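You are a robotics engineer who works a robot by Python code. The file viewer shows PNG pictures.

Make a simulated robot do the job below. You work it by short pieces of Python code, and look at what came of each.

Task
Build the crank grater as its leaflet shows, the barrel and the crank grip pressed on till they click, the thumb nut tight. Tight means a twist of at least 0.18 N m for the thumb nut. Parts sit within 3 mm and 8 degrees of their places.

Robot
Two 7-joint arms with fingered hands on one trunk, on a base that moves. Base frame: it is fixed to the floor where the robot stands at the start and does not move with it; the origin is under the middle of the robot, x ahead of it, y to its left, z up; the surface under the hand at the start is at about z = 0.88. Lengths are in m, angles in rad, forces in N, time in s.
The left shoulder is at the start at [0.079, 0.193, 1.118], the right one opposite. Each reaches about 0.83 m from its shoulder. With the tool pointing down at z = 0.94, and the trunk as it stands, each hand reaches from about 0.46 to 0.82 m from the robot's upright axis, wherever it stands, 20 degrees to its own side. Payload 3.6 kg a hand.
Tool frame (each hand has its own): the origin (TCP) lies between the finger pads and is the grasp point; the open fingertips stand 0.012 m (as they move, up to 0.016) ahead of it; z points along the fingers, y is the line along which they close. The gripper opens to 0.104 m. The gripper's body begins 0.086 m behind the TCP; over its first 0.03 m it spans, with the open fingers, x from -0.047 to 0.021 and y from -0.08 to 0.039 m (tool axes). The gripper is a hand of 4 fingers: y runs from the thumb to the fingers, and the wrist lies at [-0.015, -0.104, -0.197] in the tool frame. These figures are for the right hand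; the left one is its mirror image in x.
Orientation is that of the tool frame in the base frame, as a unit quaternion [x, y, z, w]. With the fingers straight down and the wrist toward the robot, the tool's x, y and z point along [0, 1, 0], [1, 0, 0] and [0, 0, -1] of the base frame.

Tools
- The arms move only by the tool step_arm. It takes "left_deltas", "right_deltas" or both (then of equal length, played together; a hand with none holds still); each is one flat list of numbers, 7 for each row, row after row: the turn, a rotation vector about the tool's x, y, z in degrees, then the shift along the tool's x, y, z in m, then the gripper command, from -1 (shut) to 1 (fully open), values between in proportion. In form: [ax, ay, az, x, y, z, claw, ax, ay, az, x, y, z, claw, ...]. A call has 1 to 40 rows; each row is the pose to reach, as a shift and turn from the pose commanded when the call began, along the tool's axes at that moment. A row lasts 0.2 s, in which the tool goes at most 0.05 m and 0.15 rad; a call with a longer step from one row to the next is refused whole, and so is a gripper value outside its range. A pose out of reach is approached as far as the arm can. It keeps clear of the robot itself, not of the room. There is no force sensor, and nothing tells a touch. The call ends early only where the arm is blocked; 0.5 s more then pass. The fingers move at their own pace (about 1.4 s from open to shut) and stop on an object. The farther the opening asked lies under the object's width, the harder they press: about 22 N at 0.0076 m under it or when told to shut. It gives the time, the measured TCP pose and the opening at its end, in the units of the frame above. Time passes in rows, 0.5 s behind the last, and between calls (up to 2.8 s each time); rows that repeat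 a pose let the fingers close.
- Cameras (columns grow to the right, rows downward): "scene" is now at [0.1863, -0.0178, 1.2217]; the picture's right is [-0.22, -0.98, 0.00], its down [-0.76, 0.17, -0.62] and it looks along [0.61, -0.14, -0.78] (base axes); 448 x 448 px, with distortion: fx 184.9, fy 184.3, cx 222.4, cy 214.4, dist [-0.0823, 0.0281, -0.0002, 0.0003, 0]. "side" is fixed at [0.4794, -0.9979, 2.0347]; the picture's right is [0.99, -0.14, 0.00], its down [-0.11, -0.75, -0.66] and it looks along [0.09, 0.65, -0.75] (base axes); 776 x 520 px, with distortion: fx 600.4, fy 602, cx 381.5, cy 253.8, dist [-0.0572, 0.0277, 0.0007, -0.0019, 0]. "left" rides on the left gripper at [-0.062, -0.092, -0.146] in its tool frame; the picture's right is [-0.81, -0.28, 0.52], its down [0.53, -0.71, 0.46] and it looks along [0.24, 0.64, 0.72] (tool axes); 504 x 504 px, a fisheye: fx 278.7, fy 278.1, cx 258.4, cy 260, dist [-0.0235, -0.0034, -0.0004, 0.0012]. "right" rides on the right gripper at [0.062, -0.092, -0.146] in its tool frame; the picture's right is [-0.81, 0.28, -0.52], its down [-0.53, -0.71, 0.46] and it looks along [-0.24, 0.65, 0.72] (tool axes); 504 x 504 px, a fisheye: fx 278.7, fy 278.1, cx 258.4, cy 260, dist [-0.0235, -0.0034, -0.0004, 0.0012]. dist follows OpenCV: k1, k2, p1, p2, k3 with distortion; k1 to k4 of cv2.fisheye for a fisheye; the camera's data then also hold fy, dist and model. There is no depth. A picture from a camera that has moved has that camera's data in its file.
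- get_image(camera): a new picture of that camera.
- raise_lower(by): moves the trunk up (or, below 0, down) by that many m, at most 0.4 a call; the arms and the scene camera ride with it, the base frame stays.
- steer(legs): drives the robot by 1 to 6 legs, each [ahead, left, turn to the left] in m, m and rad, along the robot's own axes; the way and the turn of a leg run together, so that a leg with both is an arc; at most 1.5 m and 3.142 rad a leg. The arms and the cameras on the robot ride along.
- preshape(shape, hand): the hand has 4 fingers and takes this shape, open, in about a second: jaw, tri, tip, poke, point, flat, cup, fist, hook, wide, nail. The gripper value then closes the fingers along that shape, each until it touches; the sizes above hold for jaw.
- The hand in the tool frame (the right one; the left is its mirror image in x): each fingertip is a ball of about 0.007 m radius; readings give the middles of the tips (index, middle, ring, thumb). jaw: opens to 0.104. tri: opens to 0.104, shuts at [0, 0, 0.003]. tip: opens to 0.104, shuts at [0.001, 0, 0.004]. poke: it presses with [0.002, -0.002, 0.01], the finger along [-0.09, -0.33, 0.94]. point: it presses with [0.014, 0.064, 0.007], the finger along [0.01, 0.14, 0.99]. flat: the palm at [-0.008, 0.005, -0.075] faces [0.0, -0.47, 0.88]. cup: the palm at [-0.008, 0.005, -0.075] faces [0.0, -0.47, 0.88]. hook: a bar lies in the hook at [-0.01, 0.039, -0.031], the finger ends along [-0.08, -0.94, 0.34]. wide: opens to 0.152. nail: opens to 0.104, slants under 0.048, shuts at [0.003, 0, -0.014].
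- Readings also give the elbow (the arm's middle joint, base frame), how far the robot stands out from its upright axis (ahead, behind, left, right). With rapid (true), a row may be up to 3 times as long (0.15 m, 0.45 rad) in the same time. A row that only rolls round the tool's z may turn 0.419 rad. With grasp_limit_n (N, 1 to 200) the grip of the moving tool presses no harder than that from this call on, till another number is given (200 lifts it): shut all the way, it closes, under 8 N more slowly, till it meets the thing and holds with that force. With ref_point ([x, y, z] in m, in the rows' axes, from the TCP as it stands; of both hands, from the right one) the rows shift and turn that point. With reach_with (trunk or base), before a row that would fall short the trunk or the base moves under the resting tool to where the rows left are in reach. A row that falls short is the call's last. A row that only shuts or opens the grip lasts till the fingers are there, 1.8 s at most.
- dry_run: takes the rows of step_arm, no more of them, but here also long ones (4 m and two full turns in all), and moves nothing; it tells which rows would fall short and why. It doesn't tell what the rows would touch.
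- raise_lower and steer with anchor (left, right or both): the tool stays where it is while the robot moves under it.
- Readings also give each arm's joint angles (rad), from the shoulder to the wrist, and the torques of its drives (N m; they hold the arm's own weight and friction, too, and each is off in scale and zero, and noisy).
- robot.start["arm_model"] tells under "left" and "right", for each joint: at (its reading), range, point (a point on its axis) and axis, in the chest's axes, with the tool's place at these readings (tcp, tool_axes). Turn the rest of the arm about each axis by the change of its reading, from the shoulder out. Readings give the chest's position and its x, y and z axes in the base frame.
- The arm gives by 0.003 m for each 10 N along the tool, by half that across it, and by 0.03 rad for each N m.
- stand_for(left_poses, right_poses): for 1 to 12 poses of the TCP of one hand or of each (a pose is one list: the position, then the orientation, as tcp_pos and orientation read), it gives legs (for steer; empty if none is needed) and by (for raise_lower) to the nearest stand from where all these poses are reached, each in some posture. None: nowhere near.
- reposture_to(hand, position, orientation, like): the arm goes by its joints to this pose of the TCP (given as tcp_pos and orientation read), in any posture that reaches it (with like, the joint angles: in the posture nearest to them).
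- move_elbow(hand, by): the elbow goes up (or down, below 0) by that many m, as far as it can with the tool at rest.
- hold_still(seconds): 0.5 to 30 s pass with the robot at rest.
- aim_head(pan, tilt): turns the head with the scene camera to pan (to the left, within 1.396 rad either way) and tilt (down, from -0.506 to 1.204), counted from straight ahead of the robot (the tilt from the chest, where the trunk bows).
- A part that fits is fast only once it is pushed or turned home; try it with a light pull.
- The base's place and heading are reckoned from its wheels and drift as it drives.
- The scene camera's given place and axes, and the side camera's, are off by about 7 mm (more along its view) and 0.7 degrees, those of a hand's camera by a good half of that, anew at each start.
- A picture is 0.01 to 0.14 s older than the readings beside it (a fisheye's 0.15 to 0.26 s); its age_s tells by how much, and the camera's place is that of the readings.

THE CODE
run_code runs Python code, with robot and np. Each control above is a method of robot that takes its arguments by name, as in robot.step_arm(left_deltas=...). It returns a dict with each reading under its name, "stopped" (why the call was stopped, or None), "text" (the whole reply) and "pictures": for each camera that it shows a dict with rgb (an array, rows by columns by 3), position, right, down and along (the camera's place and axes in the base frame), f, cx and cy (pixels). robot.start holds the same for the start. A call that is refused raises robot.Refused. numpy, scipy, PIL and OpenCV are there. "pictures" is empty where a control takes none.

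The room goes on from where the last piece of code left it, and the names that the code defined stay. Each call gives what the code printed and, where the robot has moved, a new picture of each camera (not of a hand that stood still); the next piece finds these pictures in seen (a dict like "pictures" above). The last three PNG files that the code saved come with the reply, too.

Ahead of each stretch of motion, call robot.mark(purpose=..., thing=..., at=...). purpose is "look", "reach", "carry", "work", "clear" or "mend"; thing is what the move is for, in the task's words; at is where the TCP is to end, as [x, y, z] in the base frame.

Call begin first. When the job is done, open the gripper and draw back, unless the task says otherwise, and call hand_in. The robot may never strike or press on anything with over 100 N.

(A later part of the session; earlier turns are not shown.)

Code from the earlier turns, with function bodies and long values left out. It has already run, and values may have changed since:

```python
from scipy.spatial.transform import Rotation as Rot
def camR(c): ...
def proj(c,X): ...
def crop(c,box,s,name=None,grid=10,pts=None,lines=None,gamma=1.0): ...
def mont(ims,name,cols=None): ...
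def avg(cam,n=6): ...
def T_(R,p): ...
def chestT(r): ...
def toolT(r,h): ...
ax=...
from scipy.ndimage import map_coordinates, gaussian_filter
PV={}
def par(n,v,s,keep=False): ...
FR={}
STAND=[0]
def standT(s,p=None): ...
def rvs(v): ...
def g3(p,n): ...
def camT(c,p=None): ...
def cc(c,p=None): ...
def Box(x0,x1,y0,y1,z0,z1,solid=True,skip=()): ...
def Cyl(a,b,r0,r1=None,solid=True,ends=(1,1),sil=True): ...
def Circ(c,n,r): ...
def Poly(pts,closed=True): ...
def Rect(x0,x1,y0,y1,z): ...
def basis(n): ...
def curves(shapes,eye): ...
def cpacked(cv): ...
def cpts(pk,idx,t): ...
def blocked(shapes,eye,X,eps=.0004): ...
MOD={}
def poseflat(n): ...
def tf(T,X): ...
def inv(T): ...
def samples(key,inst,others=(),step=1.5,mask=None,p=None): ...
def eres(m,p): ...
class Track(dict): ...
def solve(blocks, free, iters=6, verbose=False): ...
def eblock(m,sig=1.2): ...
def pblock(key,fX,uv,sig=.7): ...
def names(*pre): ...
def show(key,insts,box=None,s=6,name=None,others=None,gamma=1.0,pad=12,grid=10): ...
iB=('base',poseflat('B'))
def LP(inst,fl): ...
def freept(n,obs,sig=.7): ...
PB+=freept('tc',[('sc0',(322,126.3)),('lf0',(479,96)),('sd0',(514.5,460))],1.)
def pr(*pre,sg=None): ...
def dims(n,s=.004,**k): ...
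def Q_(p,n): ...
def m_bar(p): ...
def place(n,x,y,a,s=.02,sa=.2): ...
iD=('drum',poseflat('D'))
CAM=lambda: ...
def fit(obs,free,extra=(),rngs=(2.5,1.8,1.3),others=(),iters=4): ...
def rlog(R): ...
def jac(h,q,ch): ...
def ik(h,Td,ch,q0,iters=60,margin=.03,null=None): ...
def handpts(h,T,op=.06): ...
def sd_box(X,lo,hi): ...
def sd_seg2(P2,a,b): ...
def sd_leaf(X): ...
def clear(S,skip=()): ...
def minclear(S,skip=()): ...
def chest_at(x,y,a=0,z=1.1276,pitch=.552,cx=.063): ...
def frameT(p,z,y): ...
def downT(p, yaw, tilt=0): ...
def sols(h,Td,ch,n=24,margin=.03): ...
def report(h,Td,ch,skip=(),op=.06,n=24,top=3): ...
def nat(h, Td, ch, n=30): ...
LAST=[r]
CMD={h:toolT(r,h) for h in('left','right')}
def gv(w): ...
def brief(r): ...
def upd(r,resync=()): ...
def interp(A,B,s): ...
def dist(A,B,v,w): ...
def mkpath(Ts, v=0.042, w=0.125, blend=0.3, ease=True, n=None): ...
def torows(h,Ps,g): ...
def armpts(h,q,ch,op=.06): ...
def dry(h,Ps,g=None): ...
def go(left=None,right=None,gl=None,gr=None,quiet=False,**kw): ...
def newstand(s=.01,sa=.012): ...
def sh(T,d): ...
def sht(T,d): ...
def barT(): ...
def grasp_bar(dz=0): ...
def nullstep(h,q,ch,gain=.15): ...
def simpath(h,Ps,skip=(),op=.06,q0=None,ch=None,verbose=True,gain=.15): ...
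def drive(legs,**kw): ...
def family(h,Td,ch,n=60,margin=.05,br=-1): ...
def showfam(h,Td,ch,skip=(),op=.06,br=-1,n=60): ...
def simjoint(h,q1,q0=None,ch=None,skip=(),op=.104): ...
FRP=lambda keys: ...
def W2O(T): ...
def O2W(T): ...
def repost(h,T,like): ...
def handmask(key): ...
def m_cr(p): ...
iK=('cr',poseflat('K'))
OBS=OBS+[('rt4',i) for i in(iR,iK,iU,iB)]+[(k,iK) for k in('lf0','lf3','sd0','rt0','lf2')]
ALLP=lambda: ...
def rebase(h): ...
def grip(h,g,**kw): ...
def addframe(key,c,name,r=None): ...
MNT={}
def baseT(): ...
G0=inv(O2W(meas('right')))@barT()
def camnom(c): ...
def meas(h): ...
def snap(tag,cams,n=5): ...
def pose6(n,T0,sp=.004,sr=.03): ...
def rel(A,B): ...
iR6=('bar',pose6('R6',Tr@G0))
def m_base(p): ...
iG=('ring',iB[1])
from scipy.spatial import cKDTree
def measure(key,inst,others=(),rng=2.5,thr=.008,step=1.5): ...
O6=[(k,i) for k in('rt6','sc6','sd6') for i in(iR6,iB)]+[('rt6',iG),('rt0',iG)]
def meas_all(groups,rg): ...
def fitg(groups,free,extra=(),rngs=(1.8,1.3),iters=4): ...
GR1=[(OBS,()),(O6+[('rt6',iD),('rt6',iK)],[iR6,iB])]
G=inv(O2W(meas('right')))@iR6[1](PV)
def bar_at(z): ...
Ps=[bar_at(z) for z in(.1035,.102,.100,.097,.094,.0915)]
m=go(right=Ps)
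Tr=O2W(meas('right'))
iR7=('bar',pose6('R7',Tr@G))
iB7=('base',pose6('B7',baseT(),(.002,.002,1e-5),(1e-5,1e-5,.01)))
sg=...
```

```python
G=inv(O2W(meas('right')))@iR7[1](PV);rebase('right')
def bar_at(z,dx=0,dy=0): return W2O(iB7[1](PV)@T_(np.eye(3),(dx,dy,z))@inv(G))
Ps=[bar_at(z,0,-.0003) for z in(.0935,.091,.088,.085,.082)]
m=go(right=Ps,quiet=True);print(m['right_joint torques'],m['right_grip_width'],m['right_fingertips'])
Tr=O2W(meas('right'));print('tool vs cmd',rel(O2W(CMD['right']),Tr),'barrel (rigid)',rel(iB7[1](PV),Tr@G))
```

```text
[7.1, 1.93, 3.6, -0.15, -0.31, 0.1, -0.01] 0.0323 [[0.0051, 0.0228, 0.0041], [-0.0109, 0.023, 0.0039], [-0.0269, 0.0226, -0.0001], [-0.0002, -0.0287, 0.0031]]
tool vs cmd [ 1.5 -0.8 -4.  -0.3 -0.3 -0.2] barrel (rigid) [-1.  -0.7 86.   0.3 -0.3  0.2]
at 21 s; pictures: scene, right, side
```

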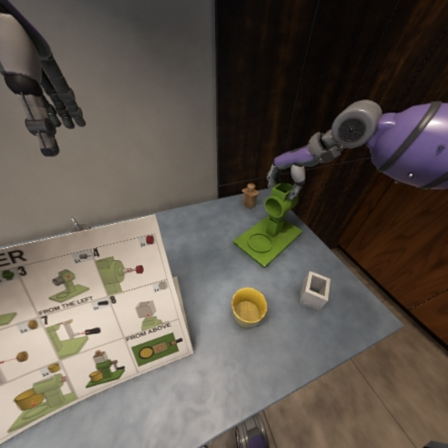

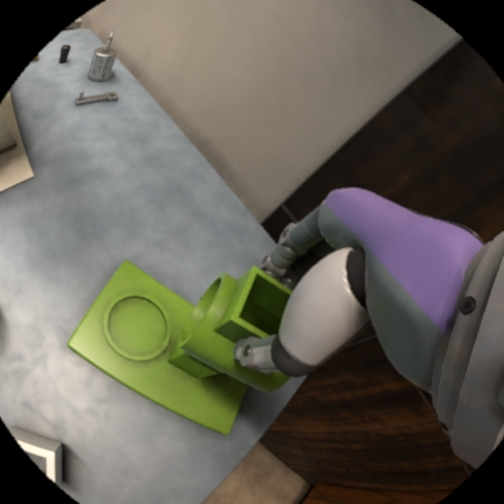

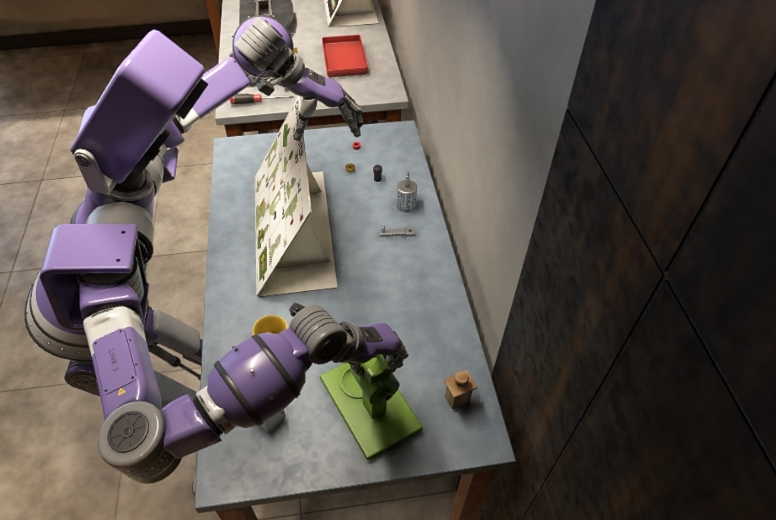

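```python
def force(h,tau0,tau=None,full=False):
    m=LAST[0];tau=np.array(m[h+'_joint torques']) if tau is None else np.array(tau);T,J,_=jac(h,np.array(m[h+'_joint angles']),chestT(m))
    Wt=np.diag(1/np.array([.5,.5,.4,.4,.12,.12,.08]));A=Wt@J.T;b=Wt@(tau-np.array(tau0));reg=np.diag([.001]*3+[1/.3]*3)
    x=np.linalg.solve(A.T@A+reg@reg,A.T@b);return x.round(2)   # wrench the hand puts on things, base axes
tau7=[10.39, 1.55, 5.62, -0.6, -0.23, 0.75, -0.06]
print('force',force('right',tau7))
def seat(tag,dz):
    snap(tag,['right','scene','side']);Tr=O2W(meas('right'))
    FR[f'sc{tag}']['mask']=[(np.array(q)+(-dz*.09,dz*.28)).tolist() for q in FR['sc6']['mask']];FR[f'sd{tag}']['mask']=[(np.array(q)+(0,dz*.25)).tolist() for q in FR['sd6']['mask']]
    iRx=('bar',pose6(f'R{tag}',Tr@G));iBx=('base',pose6(f'B{tag}',iB7[1](PV),(.002,.002,1e-5),(1e-5,1e-5,.01)))
    fit([(k+str(tag),i) for k in('rt','sc','sd') for i in(iRx,iBx)],names(f'R{tag}',f'B{tag}',f'rt{tag}',f'sc{tag}'),rngs=(3,2,1.4),others=[iRx,iBx]);pr(f'R{tag}',f'B{tag}')
    print('barrel in base frame',rel(iBx[1](PV),iRx[1](PV)))
    mont([show(f'rt{tag}',[iRx,iBx],box=(130,250,310,440),s=3.7),crop(FR[f'sc{tag}'],(250,165,310,245),9,gamma=.7)],'b.png');return iRx,iBx
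iR8,iB8=seat(8,19)
```

```text
force [-0.95  0.1  -6.03 -0.05 -0.17 -0.17]
R8.r0=-0.0108, R8.t0=0.0011, R8.r1=-0.0081, R8.t1=-0.0008, R8.r2=0.0012, R8.t2=0.0002, B8.r0=0.0000, B8.t0=0.0000, B8.r1=0.0000, B8.t1=-0.0001, B8.r2=-0.0020, B8.t2=0.0000
barrel in base frame [ 0.1 -1.4 86.2 -0.4 -0.8  0.4]
at 21 s; pictures: b.png
```

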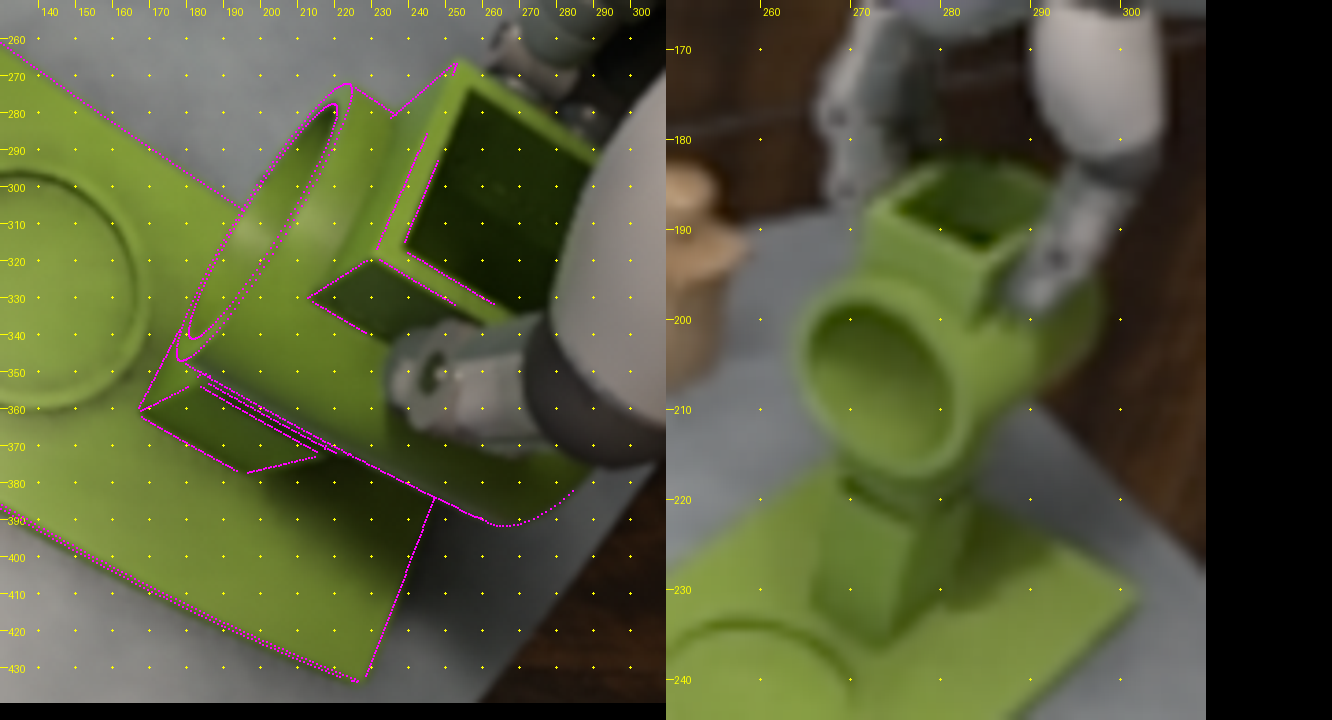

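```python
robot.mark(purpose="work",thing="barrel",at=[0.551,-0.428,1.049])
Ps=[bar_at(z,0,-.0003) for z in(.079,.076,.073,.070,.070)]
m=go(right=Ps,quiet=True);print(m['right_joint torques'],m['right_grip_width'],m['right_fingertips'],force('right',tau7))
Tr=O2W(meas('right'));print('tool vs cmd',rel(O2W(CMD['right']),Tr),'barrel (rigid)',rel(iB7[1](PV),Tr@G))
iR9,iB9=seat(9,27)
```

```text
[3.31, 0.55, 1.0, -0.33, 0.02, -0.83, -0.19] 0.0326 [[0.0051, 0.0228, 0.0041], [-0.0109, 0.023, 0.0039], [-0.0284, 0.0231, 0.0004], [-0.0002, -0.0287, 0.0031]] [ -0.65   0.85 -13.04  -0.06   0.13   0.05]
tool vs cmd [ 0.2  0.5 -8.3 -0.5 -0.4 -0.1] barrel (rigid) [ 0.3  1.  78.4  0.5 -0.4  0.1]
R9.r0=-0.0095, R9.t0=-0.0002, R9.r1=0.0039, R9.t1=-0.0022, R9.r2=-0.0024, R9.t2=0.0011, B9.r0=-0.0000, B9.t0=0.0002, B9.r1=-0.0000, B9.t1=0.0004, B9.r2=-0.0014, B9.t2=0.0000
barrel in base frame [ 0.  -1.6 79.4 -0.  -0.2  0. ]
at 23 s; pictures: scene, right, side, b.png
```

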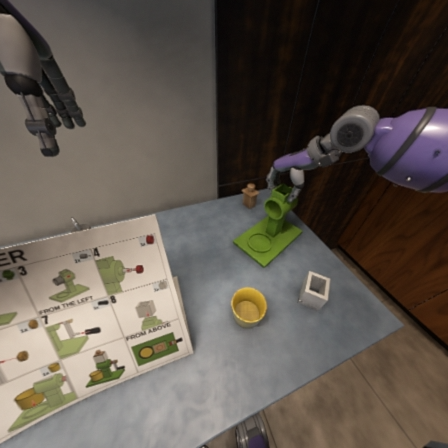

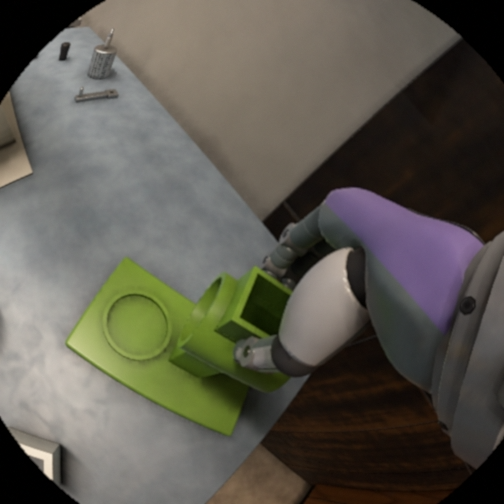

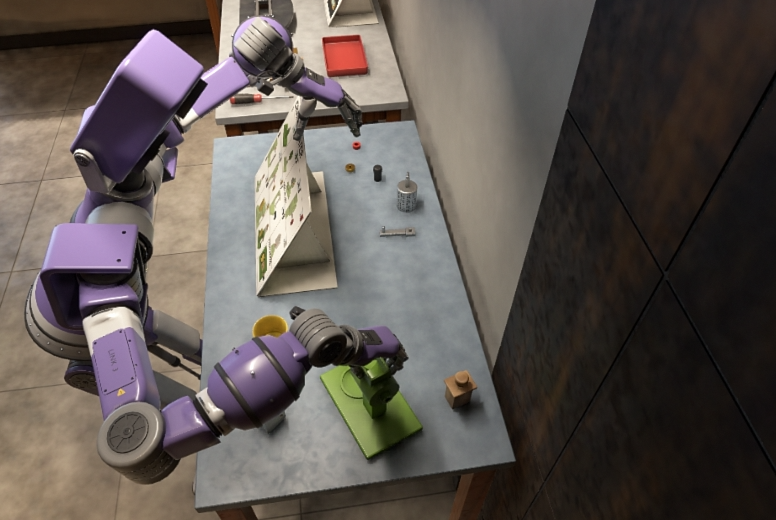

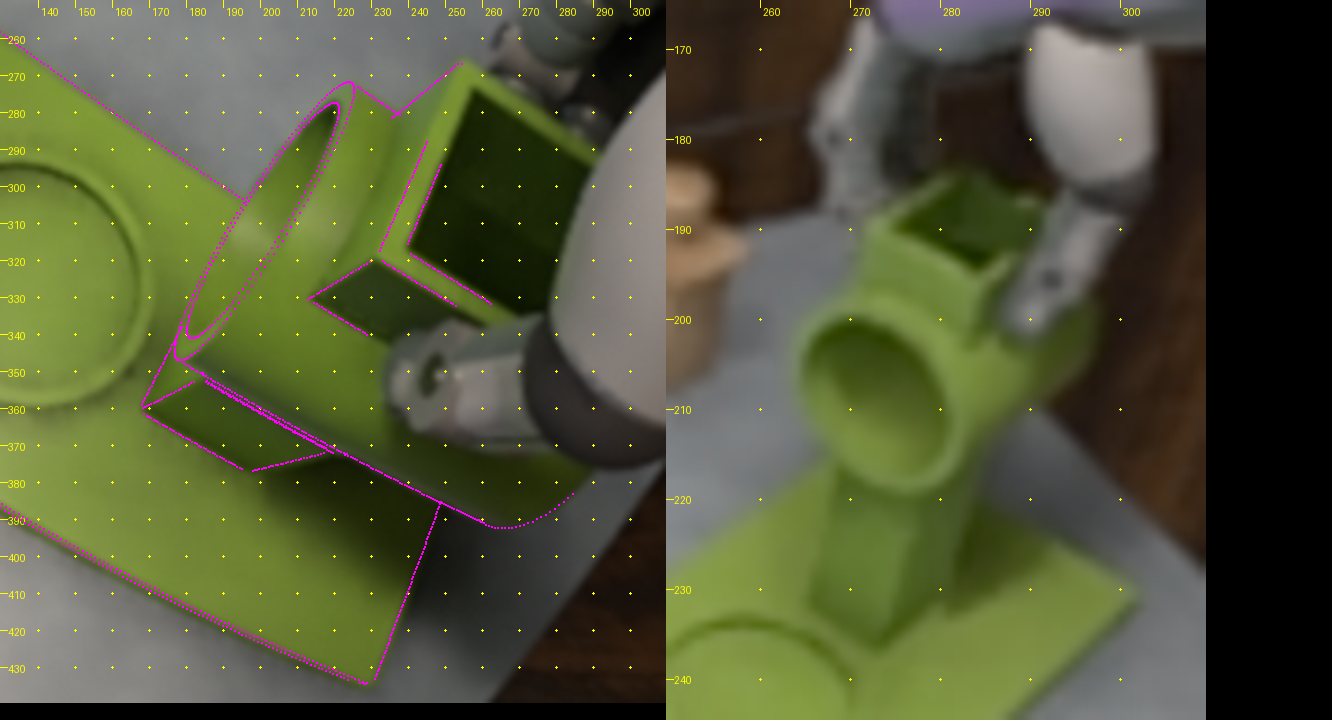

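```python
Ps=[bar_at(z,0,-.0003) for z in(.067,.064,.062,.062)]
m=go(right=Ps,quiet=True);print(m['right_joint torques'],m['right_grip_width'],m['right_fingertips'],force('right',tau7))
Tr=O2W(meas('right'));print('tool vs cmd',rel(O2W(CMD['right']),Tr),'barrel (rigid)',rel(iB7[1](PV),Tr@G))
iR10,iB10=seat(10,27)
```

```text
[0.19, 0.75, -1.1, 1.0, 0.19, -1.35, -0.12] 0.0333 [[0.0049, 0.0211, 0.0031], [-0.0116, 0.0219, 0.0037], [-0.0267, 0.0228, -0.0002], [-0.0002, -0.0287, 0.0031]] [ -2.82   2.3  -18.71  -0.13  -0.22  -0.13]
tool vs cmd [  0.1   0.9 -14.2  -0.8  -0.6  -0.1] barrel (rigid) [ 0.6  1.9 76.2  0.8 -0.5  0.1]
R10.r0=-0.0127, R10.t0=-0.0006, R10.r1=0.0107, R10.t1=-0.0028, R10.r2=-0.0030, R10.t2=0.0032, B10.r0=-0.0000, B10.t0=-0.0003, B10.r1=-0.0000, B10.t1=0.0005, B10.r2=-0.0004, B10.t2=0.0000
barrel in base frame [ 0.2 -1.4 79.4  0.1  0.1 -0. ]
at 23 s; pictures: scene, side, b.png
```

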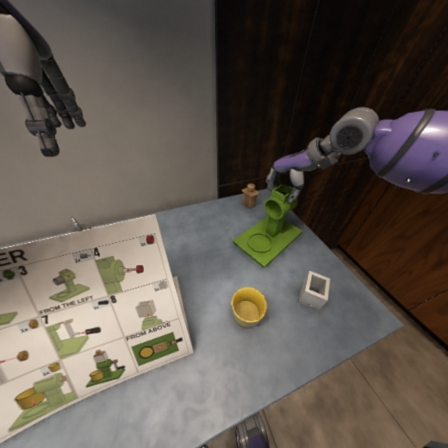

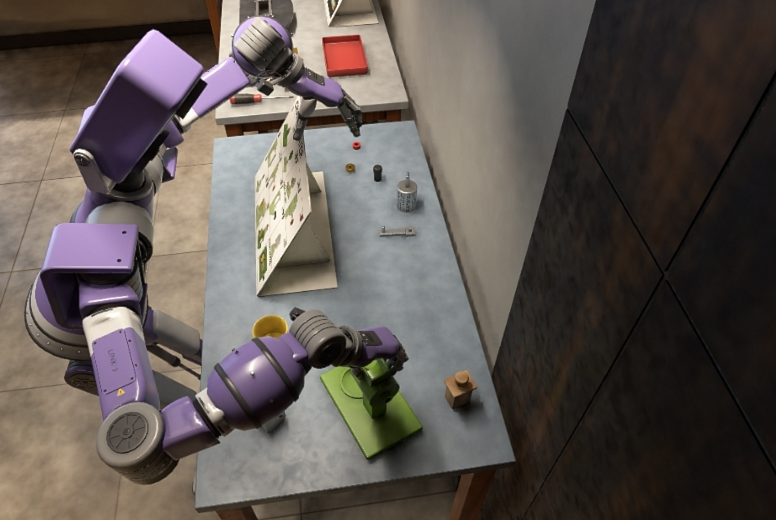

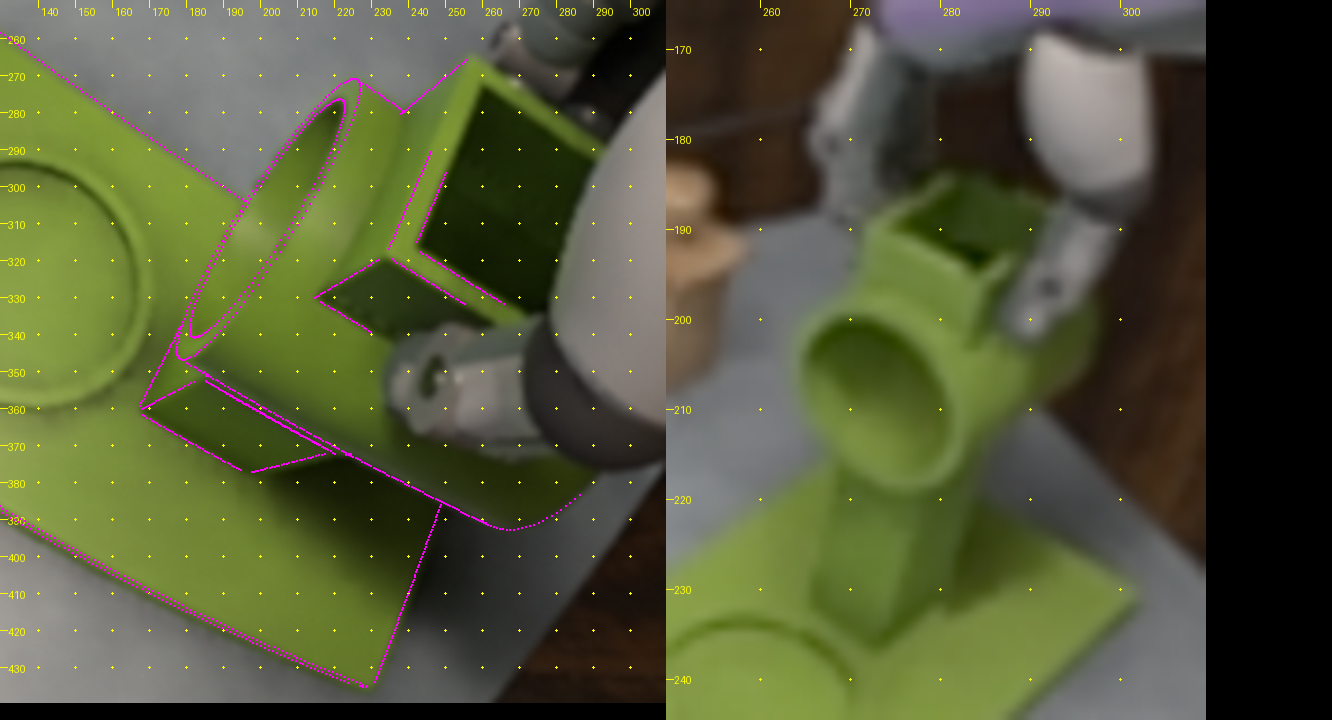

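```python
Ps=[bar_at(z,0,-.0003) for z in(.068,.075,.080,.084,.087,.087)]
m=go(right=Ps,quiet=True);print(m['right_joint torques'],m['right_grip_width'],force('right',tau7))
Tr=O2W(meas('right'));print('tool vs cmd',rel(O2W(CMD['right']),Tr),'barrel (rigid)',rel(iB7[1](PV),Tr@G))
tag=11;snap(tag,['right','scene','side'])
FR['sc11']['mask']=FR['sc10']['mask'];FR['sd11']['mask']=FR['sd10']['mask']
iRx=('bar',pose6('R11',Tr@inv(FR['rt10']['tool']['right'])@inv(standT(1))@iR10[1](PV)));iBx=('base',pose6('B11',iB10[1](PV),.003,.03))
fit([(k+'11',i) for k in('rt','sc','sd') for i in(iRx,iBx)],names('R11','B11','rt11','sc11'),rngs=(4,3,2,1.4),others=[iRx,iBx]);pr('R11','B11')
print('barrel in base frame',rel(iBx[1](PV),iRx[1](PV)))
mont([show('rt11',[iRx,iBx],box=(60,250,310,440),s=3.7),crop(FR['sc11'],(230,165,310,275),6.5,gamma=.7)],'b.png')
```

```text
[16.79, 1.63, 9.62, -0.52, -0.1, 2.19, 0.21] 0.0313 [ 0.52  0.81 11.76  0.06 -0.   -0.12]
tool vs cmd [-0.1  1.7  4.1 -0.1 -0.1 -0.3] barrel (rigid) [ 0.3  1.5 82.9  0.1 -0.1  0.3]
R11.r0=0.0040, R11.t0=0.0005, R11.r1=-0.0018, R11.t1=0.0004, R11.r2=-0.0163, R11.t2=-0.0020, B11.r0=-0.0046, B11.t0=0.0004, B11.r1=-0.0010, B11.t1=-0.0003, B11.r2=-0.0010, B11.t2=0.0017
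barrel in base frame [ 0.1 -1.5 82.4 -0.2  0.4 -0.7]
at 25 s; pictures: scene, right, side, b.png
```

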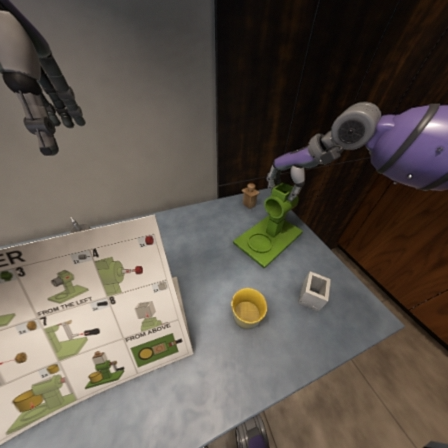

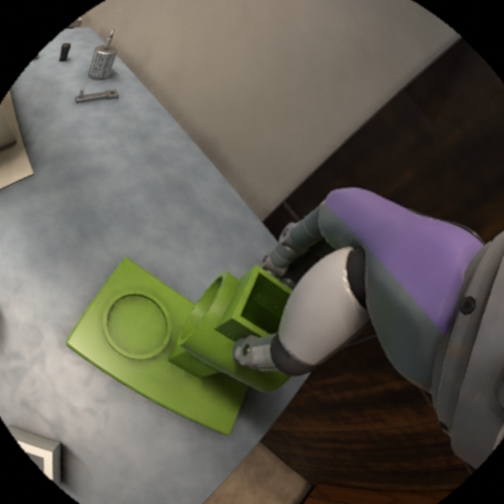

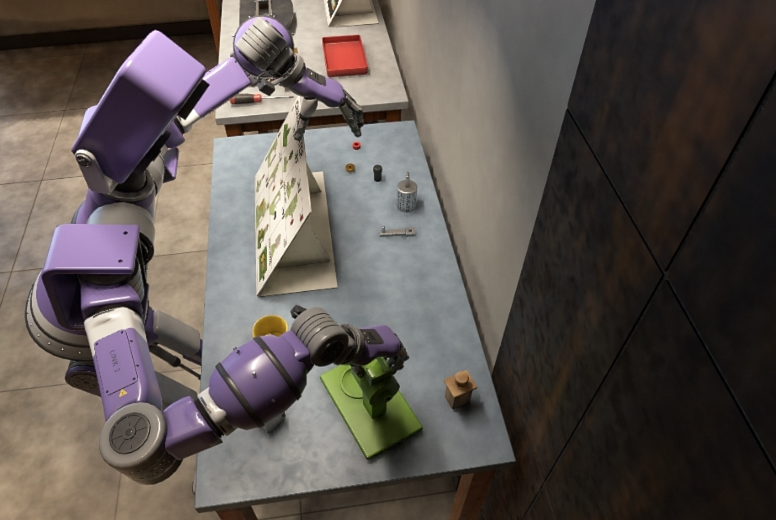

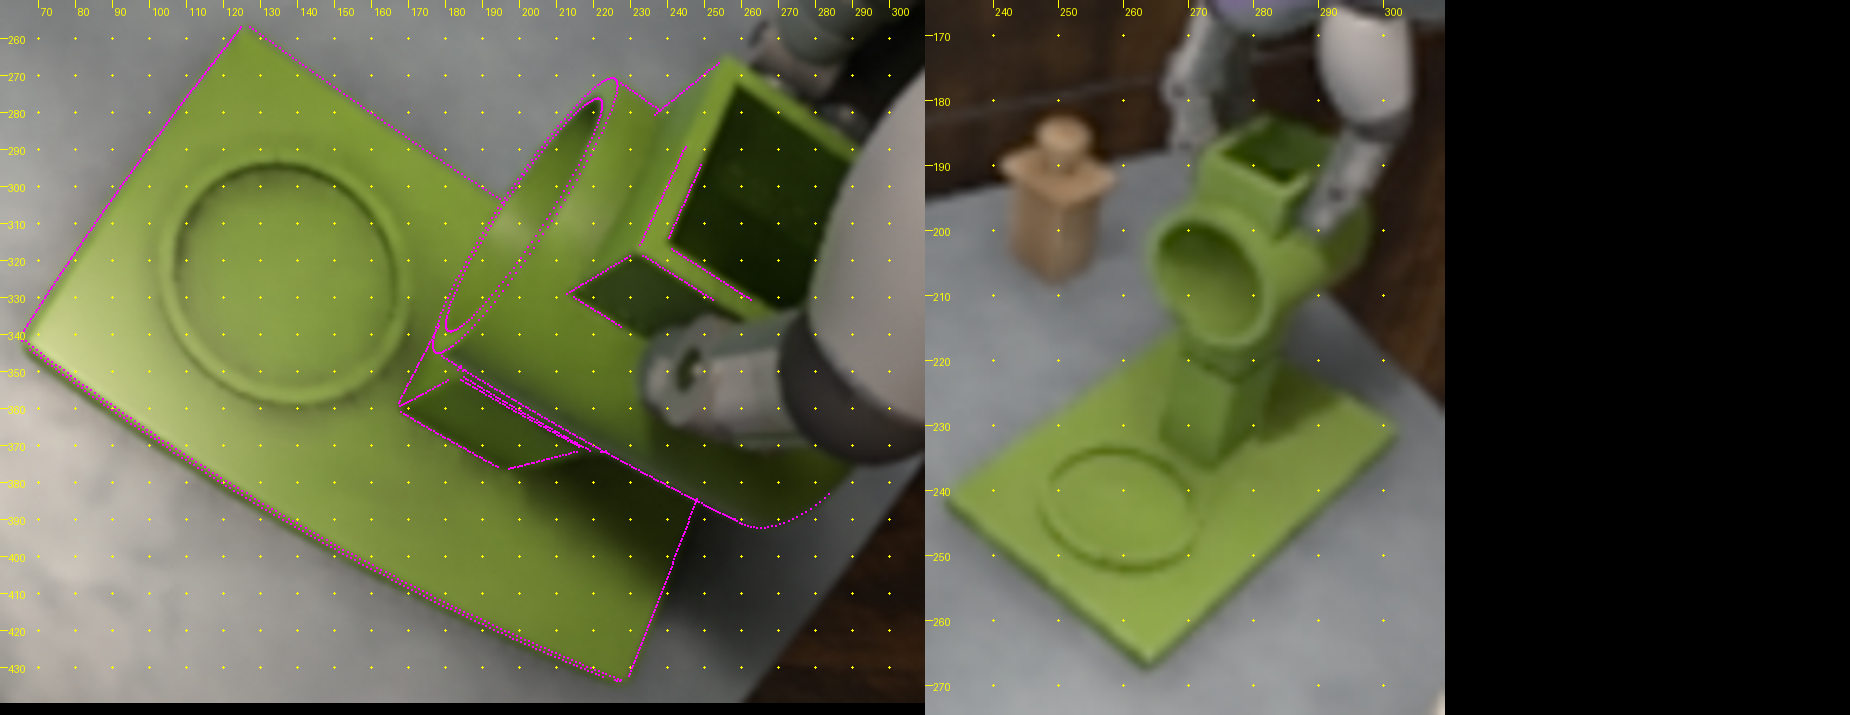

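```python
import matplotlib; matplotlib.use('Agg'); import matplotlib.pyplot as plt
def prof(key,face):
    z=np.arange(.04,.11,.0005);out=0;Tb=iB7[1](PV)
    for u in np.linspace(-.008,.008,9):
        X=np.c_[np.full_like(z,-PV['base.px']),np.full_like(z,u),z] if face==0 else np.c_[np.full_like(z,u),np.full_like(z,-PV['base.py']),z]
        uv=proj(cc(key),tf(Tb,X));out=out+map_coordinates(FR[key]['rgb'][:,:,1],[uv[:,1],uv[:,0]],order=3)/9
    return z,out
fig,ax=plt.subplots(2,1,figsize=(11,10))
for f in(0,1):
    for k in('sc7','sc8','sc9','sc10','sc11'): z,o=prof(k,f);ax[f].plot(z*1e3,o,label=k)
    ax[f].legend();ax[f].grid()
plt.savefig('a.png',dpi=90);plt.close()
mont([crop(FR[k],(255,195,295,245),9,gamma=.7) for k in('sc8','sc9','sc10','sc11')],'b.png')
d=np.abs(FR['sd11']['rgb']-FR['sd10']['rgb'])*4;d2=np.abs(FR['sc11']['rgb']-FR['sc10']['rgb'])*4
mont([crop(d,(310,330,430,470),5),crop(d2,(220,160,320,280),5)],'c.png')
```

```text
Traceback (most recent call last):
  File "code31", line 2, in <module>
    import matplotlib; matplotlib.use('Agg'); import matplotlib.pyplot as plt
    ^^^^^^^^^^^^^^^^^
ModuleNotFoundError: No module named 'matplotlib'
at 25 s; pictures: none, as the robot has not moved
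```

```python
def prof(key,face):
    z=np.arange(.055,.10,.002);out=0;Tb=iB7[1](PV)
    for u in np.linspace(-.008,.008,9):
        X=np.c_[np.full_like(z,-PV['base.px']),np.full_like(z,u),z] if face==0 else np.c_[np.full_like(z,u),np.full_like(z,-PV['base.py']),z]
        uv=proj(cc(key),tf(Tb,X));out=out+map_coordinates(FR[key]['rgb'][:,:,1],[uv[:,1],uv[:,0]],order=3)/9
    return z,out
for f in(0,1):
    print('z   ',(prof('sc7',f)[0]*1e3).round().astype(int))
    for k in('sc7','sc8','sc9','sc10','sc11'): print(k.ljust(4),prof(k,f)[1].round().astype(int))
mont([crop(FR[k],(255,195,295,245),9,gamma=.7) for k in('sc8','sc9','sc10','sc11')],'b.png')
d=np.abs(FR['sd11']['rgb']-FR['sd10']['rgb'])*4;d2=np.abs(FR['sc11']['rgb']-FR['sc10']['rgb'])*4
mont([crop(d,(310,330,430,470),5),crop(d2,(220,160,320,280),5)],'c.png')
```

```text
z    [55 57 59 61 63 65 67 69 71 73 75 77 79 81 83 85 87 89 91 93 95 97 99]
sc7  [93 93 94 94 94 94 94 94 95 94 90 82 74 66 60 57 55 56 60 63 65 64 64]
sc8  [92 92 92 92 92 92 92 93 92 89 81 68 56 51 55 61 65 66 66 71 80 90 98]
sc9  [ 90  90  90  89  88  87  86  84  82  80  79  76  73  69  68  70  78  89  99 104 106 105 104]
sc10 [ 91  90  90  90  89  87  86  84  82  80  78  76  73  70  69  70  76  87  96 103 105 105 105]
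sc11 [ 92  92  91  91  91  91  91  90  90  88  83  73  65  62  65  70  72  72  75  84  94 101 103]
z    [55 57 59 61 63 65 67 69 71 73 75 77 79 81 83 85 87 89 91 93 95 97 99]
sc7  [60 59 59 59 59 58 58 57 56 53 47 40 31 23 18 16 18 25 32 39 44 47 48]
sc8  [57 57 57 56 56 55 55 53 51 49 45 41 39 38 39 41 43 45 46 46 47 49 52]
sc9  [60 60 59 59 58 58 58 57 57 56 55 54 54 53 52 51 50 50 53 57 62 67 72]
sc10 [59 59 59 58 58 57 57 56 55 54 54 53 52 52 51 50 49 50 52 56 61 66 71]
sc11 [56 56 56 55 55 55 55 54 53 52 49 46 44 43 44 46 48 49 49 48 48 50 53]
at 25 s; pictures: b.png, c.png
```

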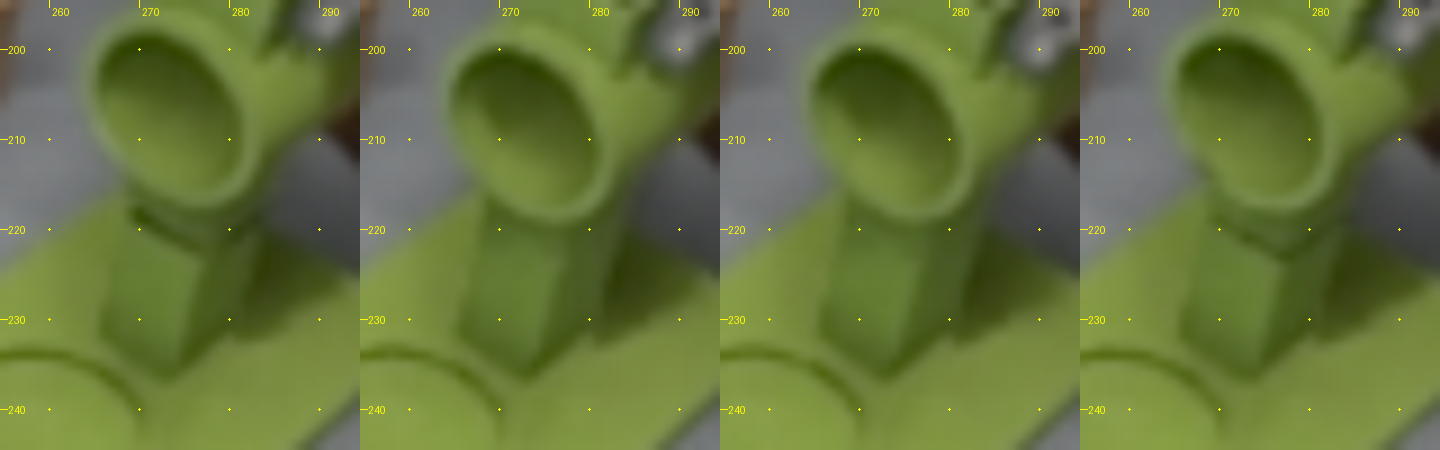

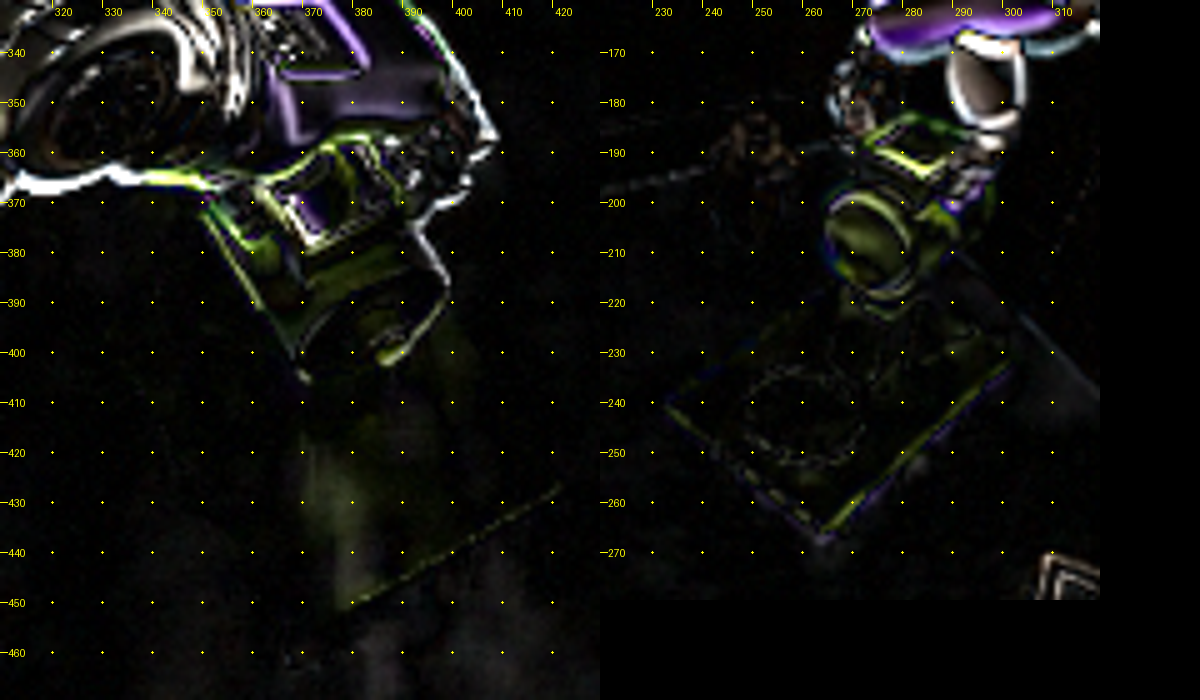

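```python
robot.mark(purpose="work",thing="barrel",at=[0.551,-0.428,1.049])
Ps=[bar_at(z,0,-.0003) for z in(.085,.083,.082)]
m=go(right=Ps,quiet=True);print(m['right_joint torques'],m['right_grip_width'],force('right',tau7))
Tr=O2W(meas('right'));print('tool vs cmd',rel(O2W(CMD['right']),Tr),'barrel (rigid)',rel(iB7[1](PV),Tr@G))
iR12,iB12=seat(12,23)
for f in(0,1): print(prof('sc12',f)[1].round().astype(int))
```

```text
[11.9, 2.2, 6.75, 0.14, -0.04, 1.34, -0.01] 0.0314 [-1.31  0.54  3.13  0.13 -0.32  0.  ]
tool vs cmd [ 0.3 -0.5  1.1 -0.2 -0.3 -0.3] barrel (rigid) [ 0.1 -0.4 80.9  0.3 -0.3  0.3]
R12.r0=-0.0112, R12.t0=-0.0001, R12.r1=0.0067, R12.t1=-0.0006, R12.r2=-0.0157, R12.t2=0.0022, B12.r0=0.0000, B12.t0=-0.0001, B12.r1=-0.0000, B12.t1=-0.0003, B12.r2=0.0012, B12.t2=0.0000
barrel in base frame [ 0.1 -0.6 83.1 -0.4  0.1 -0.7]
[ 93  93  93  92  92  92  92  92  92  88  80  69  62  61  66  70  71  70  73  81  92 100 103]
[58 58 58 58 58 58 57 56 55 52 49 47 46 47 48 50 51 52 51 50 51 53 57]
at 26 s; pictures: scene, side, b.png
```

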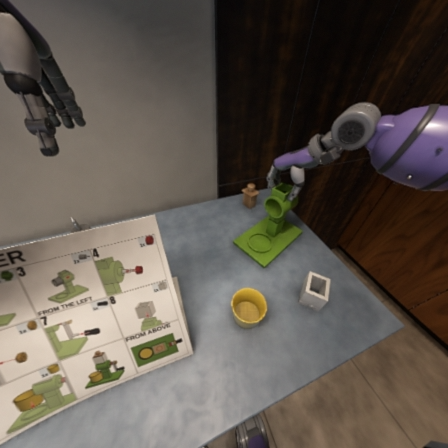

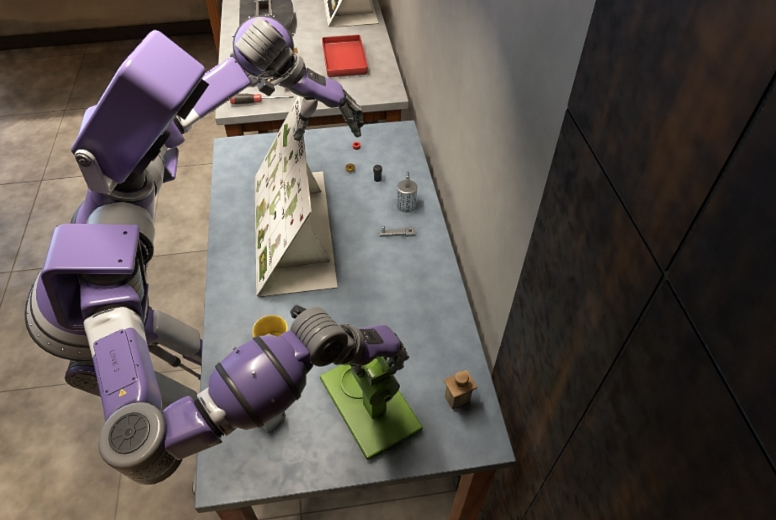

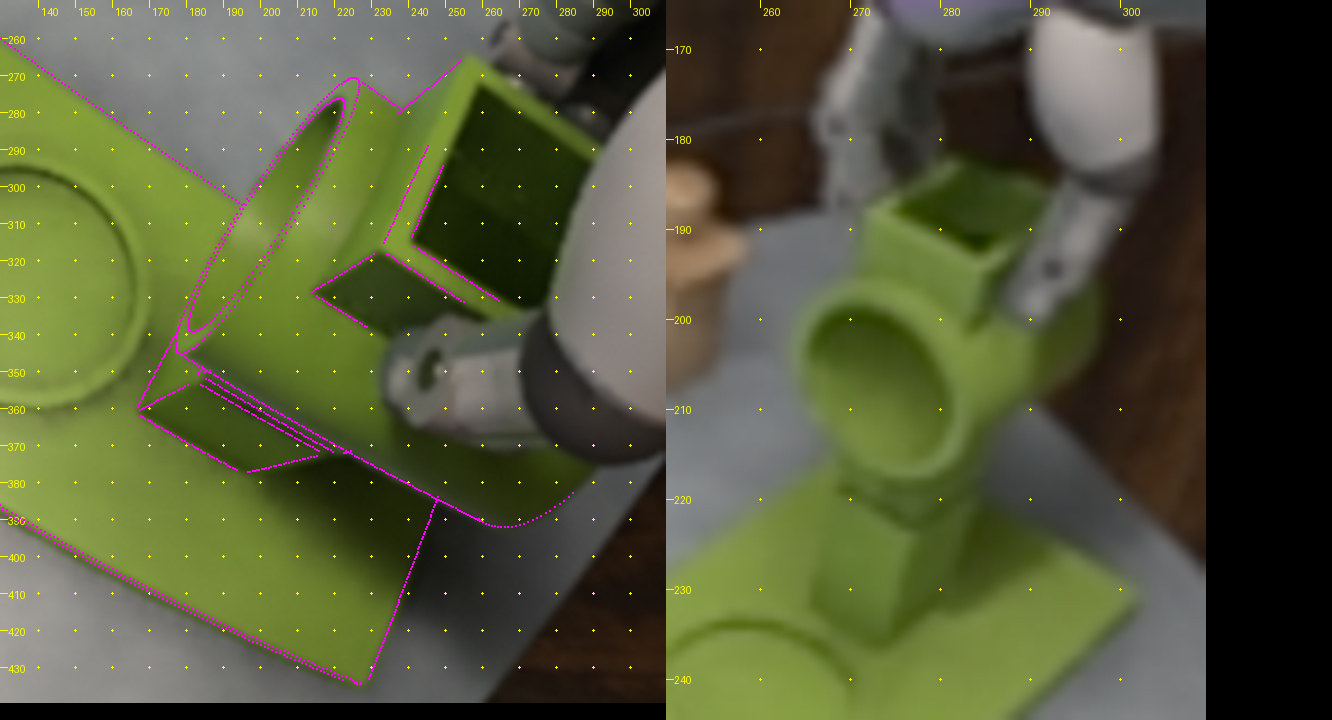

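```python
robot.mark(purpose="mend",thing="barrel",at=[0.551,-0.428,1.078])
Ps=[bar_at(z,0,-.0003) for z in(.085,.088,.091,.094,.098,.102,.104)]
m=go(right=Ps,quiet=True);print(m['right_joint torques'],m['right_grip_width'],force('right',tau7))
Tr=O2W(meas('right'));print('tool vs cmd',rel(O2W(CMD['right']),Tr),'barrel (rigid)',rel(iB7[1](PV),Tr@G))
iR13,iB13=seat(13,0)
```

```text
[11.6, 1.42, 6.07, -0.48, -0.34, 0.78, 0.03] 0.0313 [-0.16  0.33  1.94 -0.17  0.06 -0.15]
tool vs cmd [ 1.3  1.   1.  -0.  -0.2 -0.2] barrel (rigid) [ -1.1   0.7 103.    0.   -0.2   0.2]
R13.r0=-0.0108, R13.t0=-0.0011, R13.r1=0.0194, R13.t1=-0.0019, R13.r2=-0.0147, R13.t2=0.0018, B13.r0=-0.0000, B13.t0=-0.0006, B13.r1=-0.0000, B13.t1=0.0001, B13.r2=-0.0008, B13.t2=0.0000
barrel in base frame [ -1.6  -1.3 104.8  -0.6   0.9  -0.6]
at 27 s; pictures: scene, right, side, b.png
```

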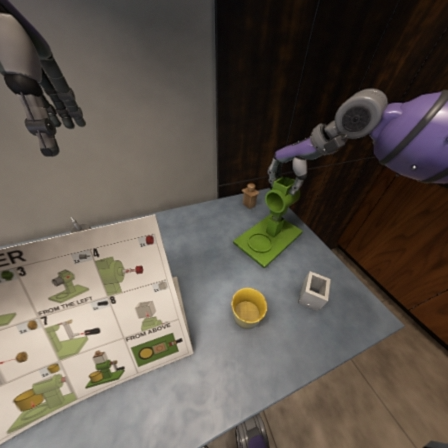

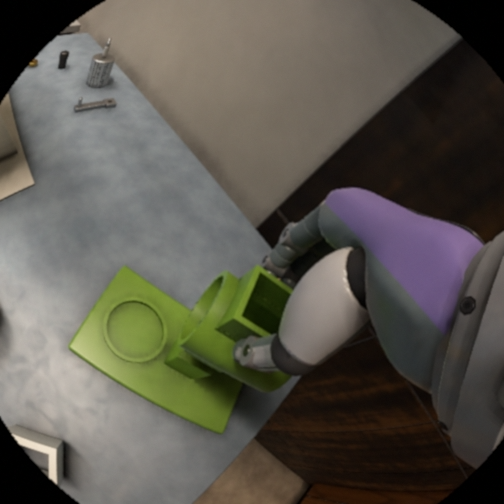

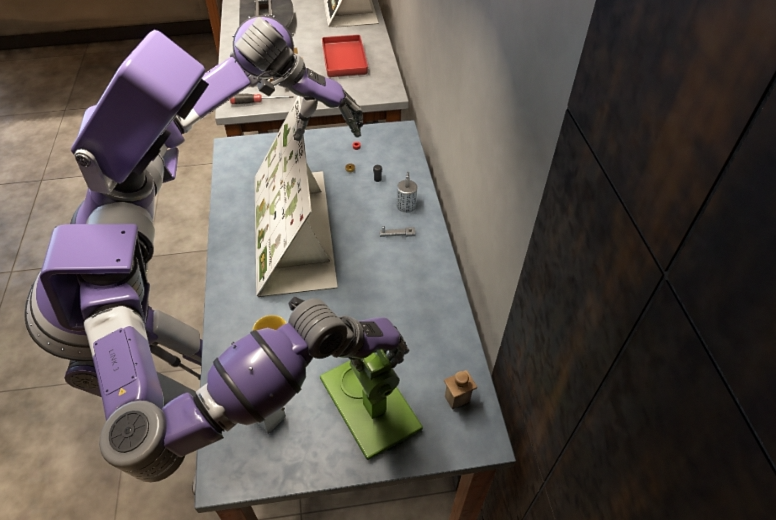

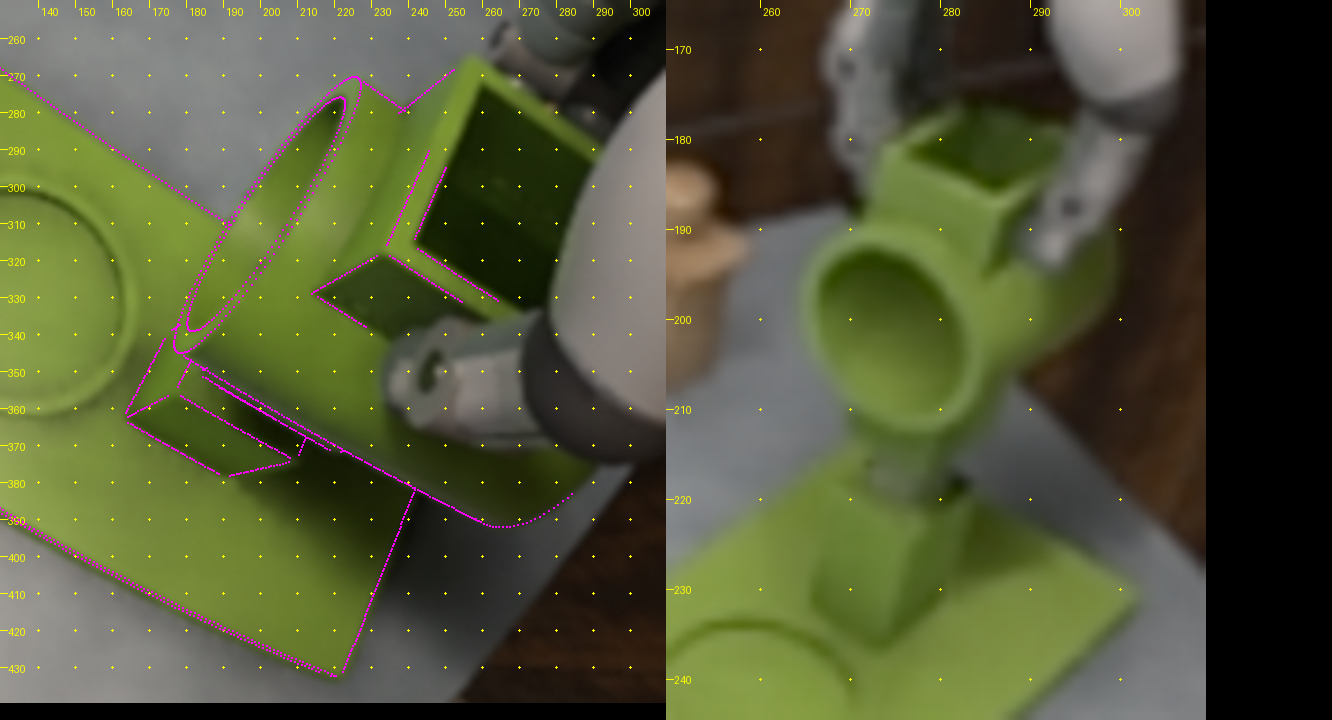

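```python
robot.mark(purpose="work",thing="barrel",at=[0.551,-0.428,1.049])
Ps=[bar_at(z,.0008,-.0003) for z in(.101,.097,.093,.089,.084,.079,.074,.069,.064,.059,.055,.053,.053)]
m=go(right=Ps,quiet=True);print(m['right_joint torques'],m['right_grip_width'],m['right_fingertips'],force('right',tau7))
Tr=O2W(meas('right'));print('tool vs cmd',rel(O2W(CMD['right']),Tr),'barrel (rigid)',rel(iB7[1](PV),Tr@G))
Gold=G;G=inv(O2W(FR['rt10']['tool']['right']))@iR10[1](PV);iR14,iB14=seat(14,27);G=Gold
for f in(0,1): print(prof('sc14',f)[1].round().astype(int))
```

```text
[-2.62, 0.35, -3.34, -0.67, -0.19, -2.52, -0.18] 0.0339 [[0.0064, 0.0226, 0.0034], [-0.011, 0.0221, 0.0024], [-0.0276, 0.0216, 0.0003], [-0.0011, -0.0288, 0.003]] [ -0.94   0.31 -24.46  -0.25   0.29  -0.16]
tool vs cmd [  1.8   1.5 -17.8  -1.2  -0.7  -0.2] barrel (rigid) [-0.3  3.2 70.8  1.3 -0.6  0.2]
R14.r0=0.0175, R14.t0=0.0028, R14.r1=-0.0290, R14.t1=0.0016, R14.r2=0.0034, R14.t2=0.0007, B14.r0=0.0000, B14.t0=-0.0006, B14.r1=0.0000, B14.t1=0.0003, B14.r2=-0.0007, B14.t2=0.0000
barrel in base frame [ 2.4  1.6 74.6  1.5 -1.7  0.3]
[ 91  91  91  90  89  88  86  83  81  78  75  72  69  67  68  73  83  95 104 108 108 107 106]
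[59 59 58 58 58 58 57 57 57 57 56 56 55 55 53 52 51 51 54 58 64 70 74]
at 30 s; pictures: scene, right, side, b.png
```

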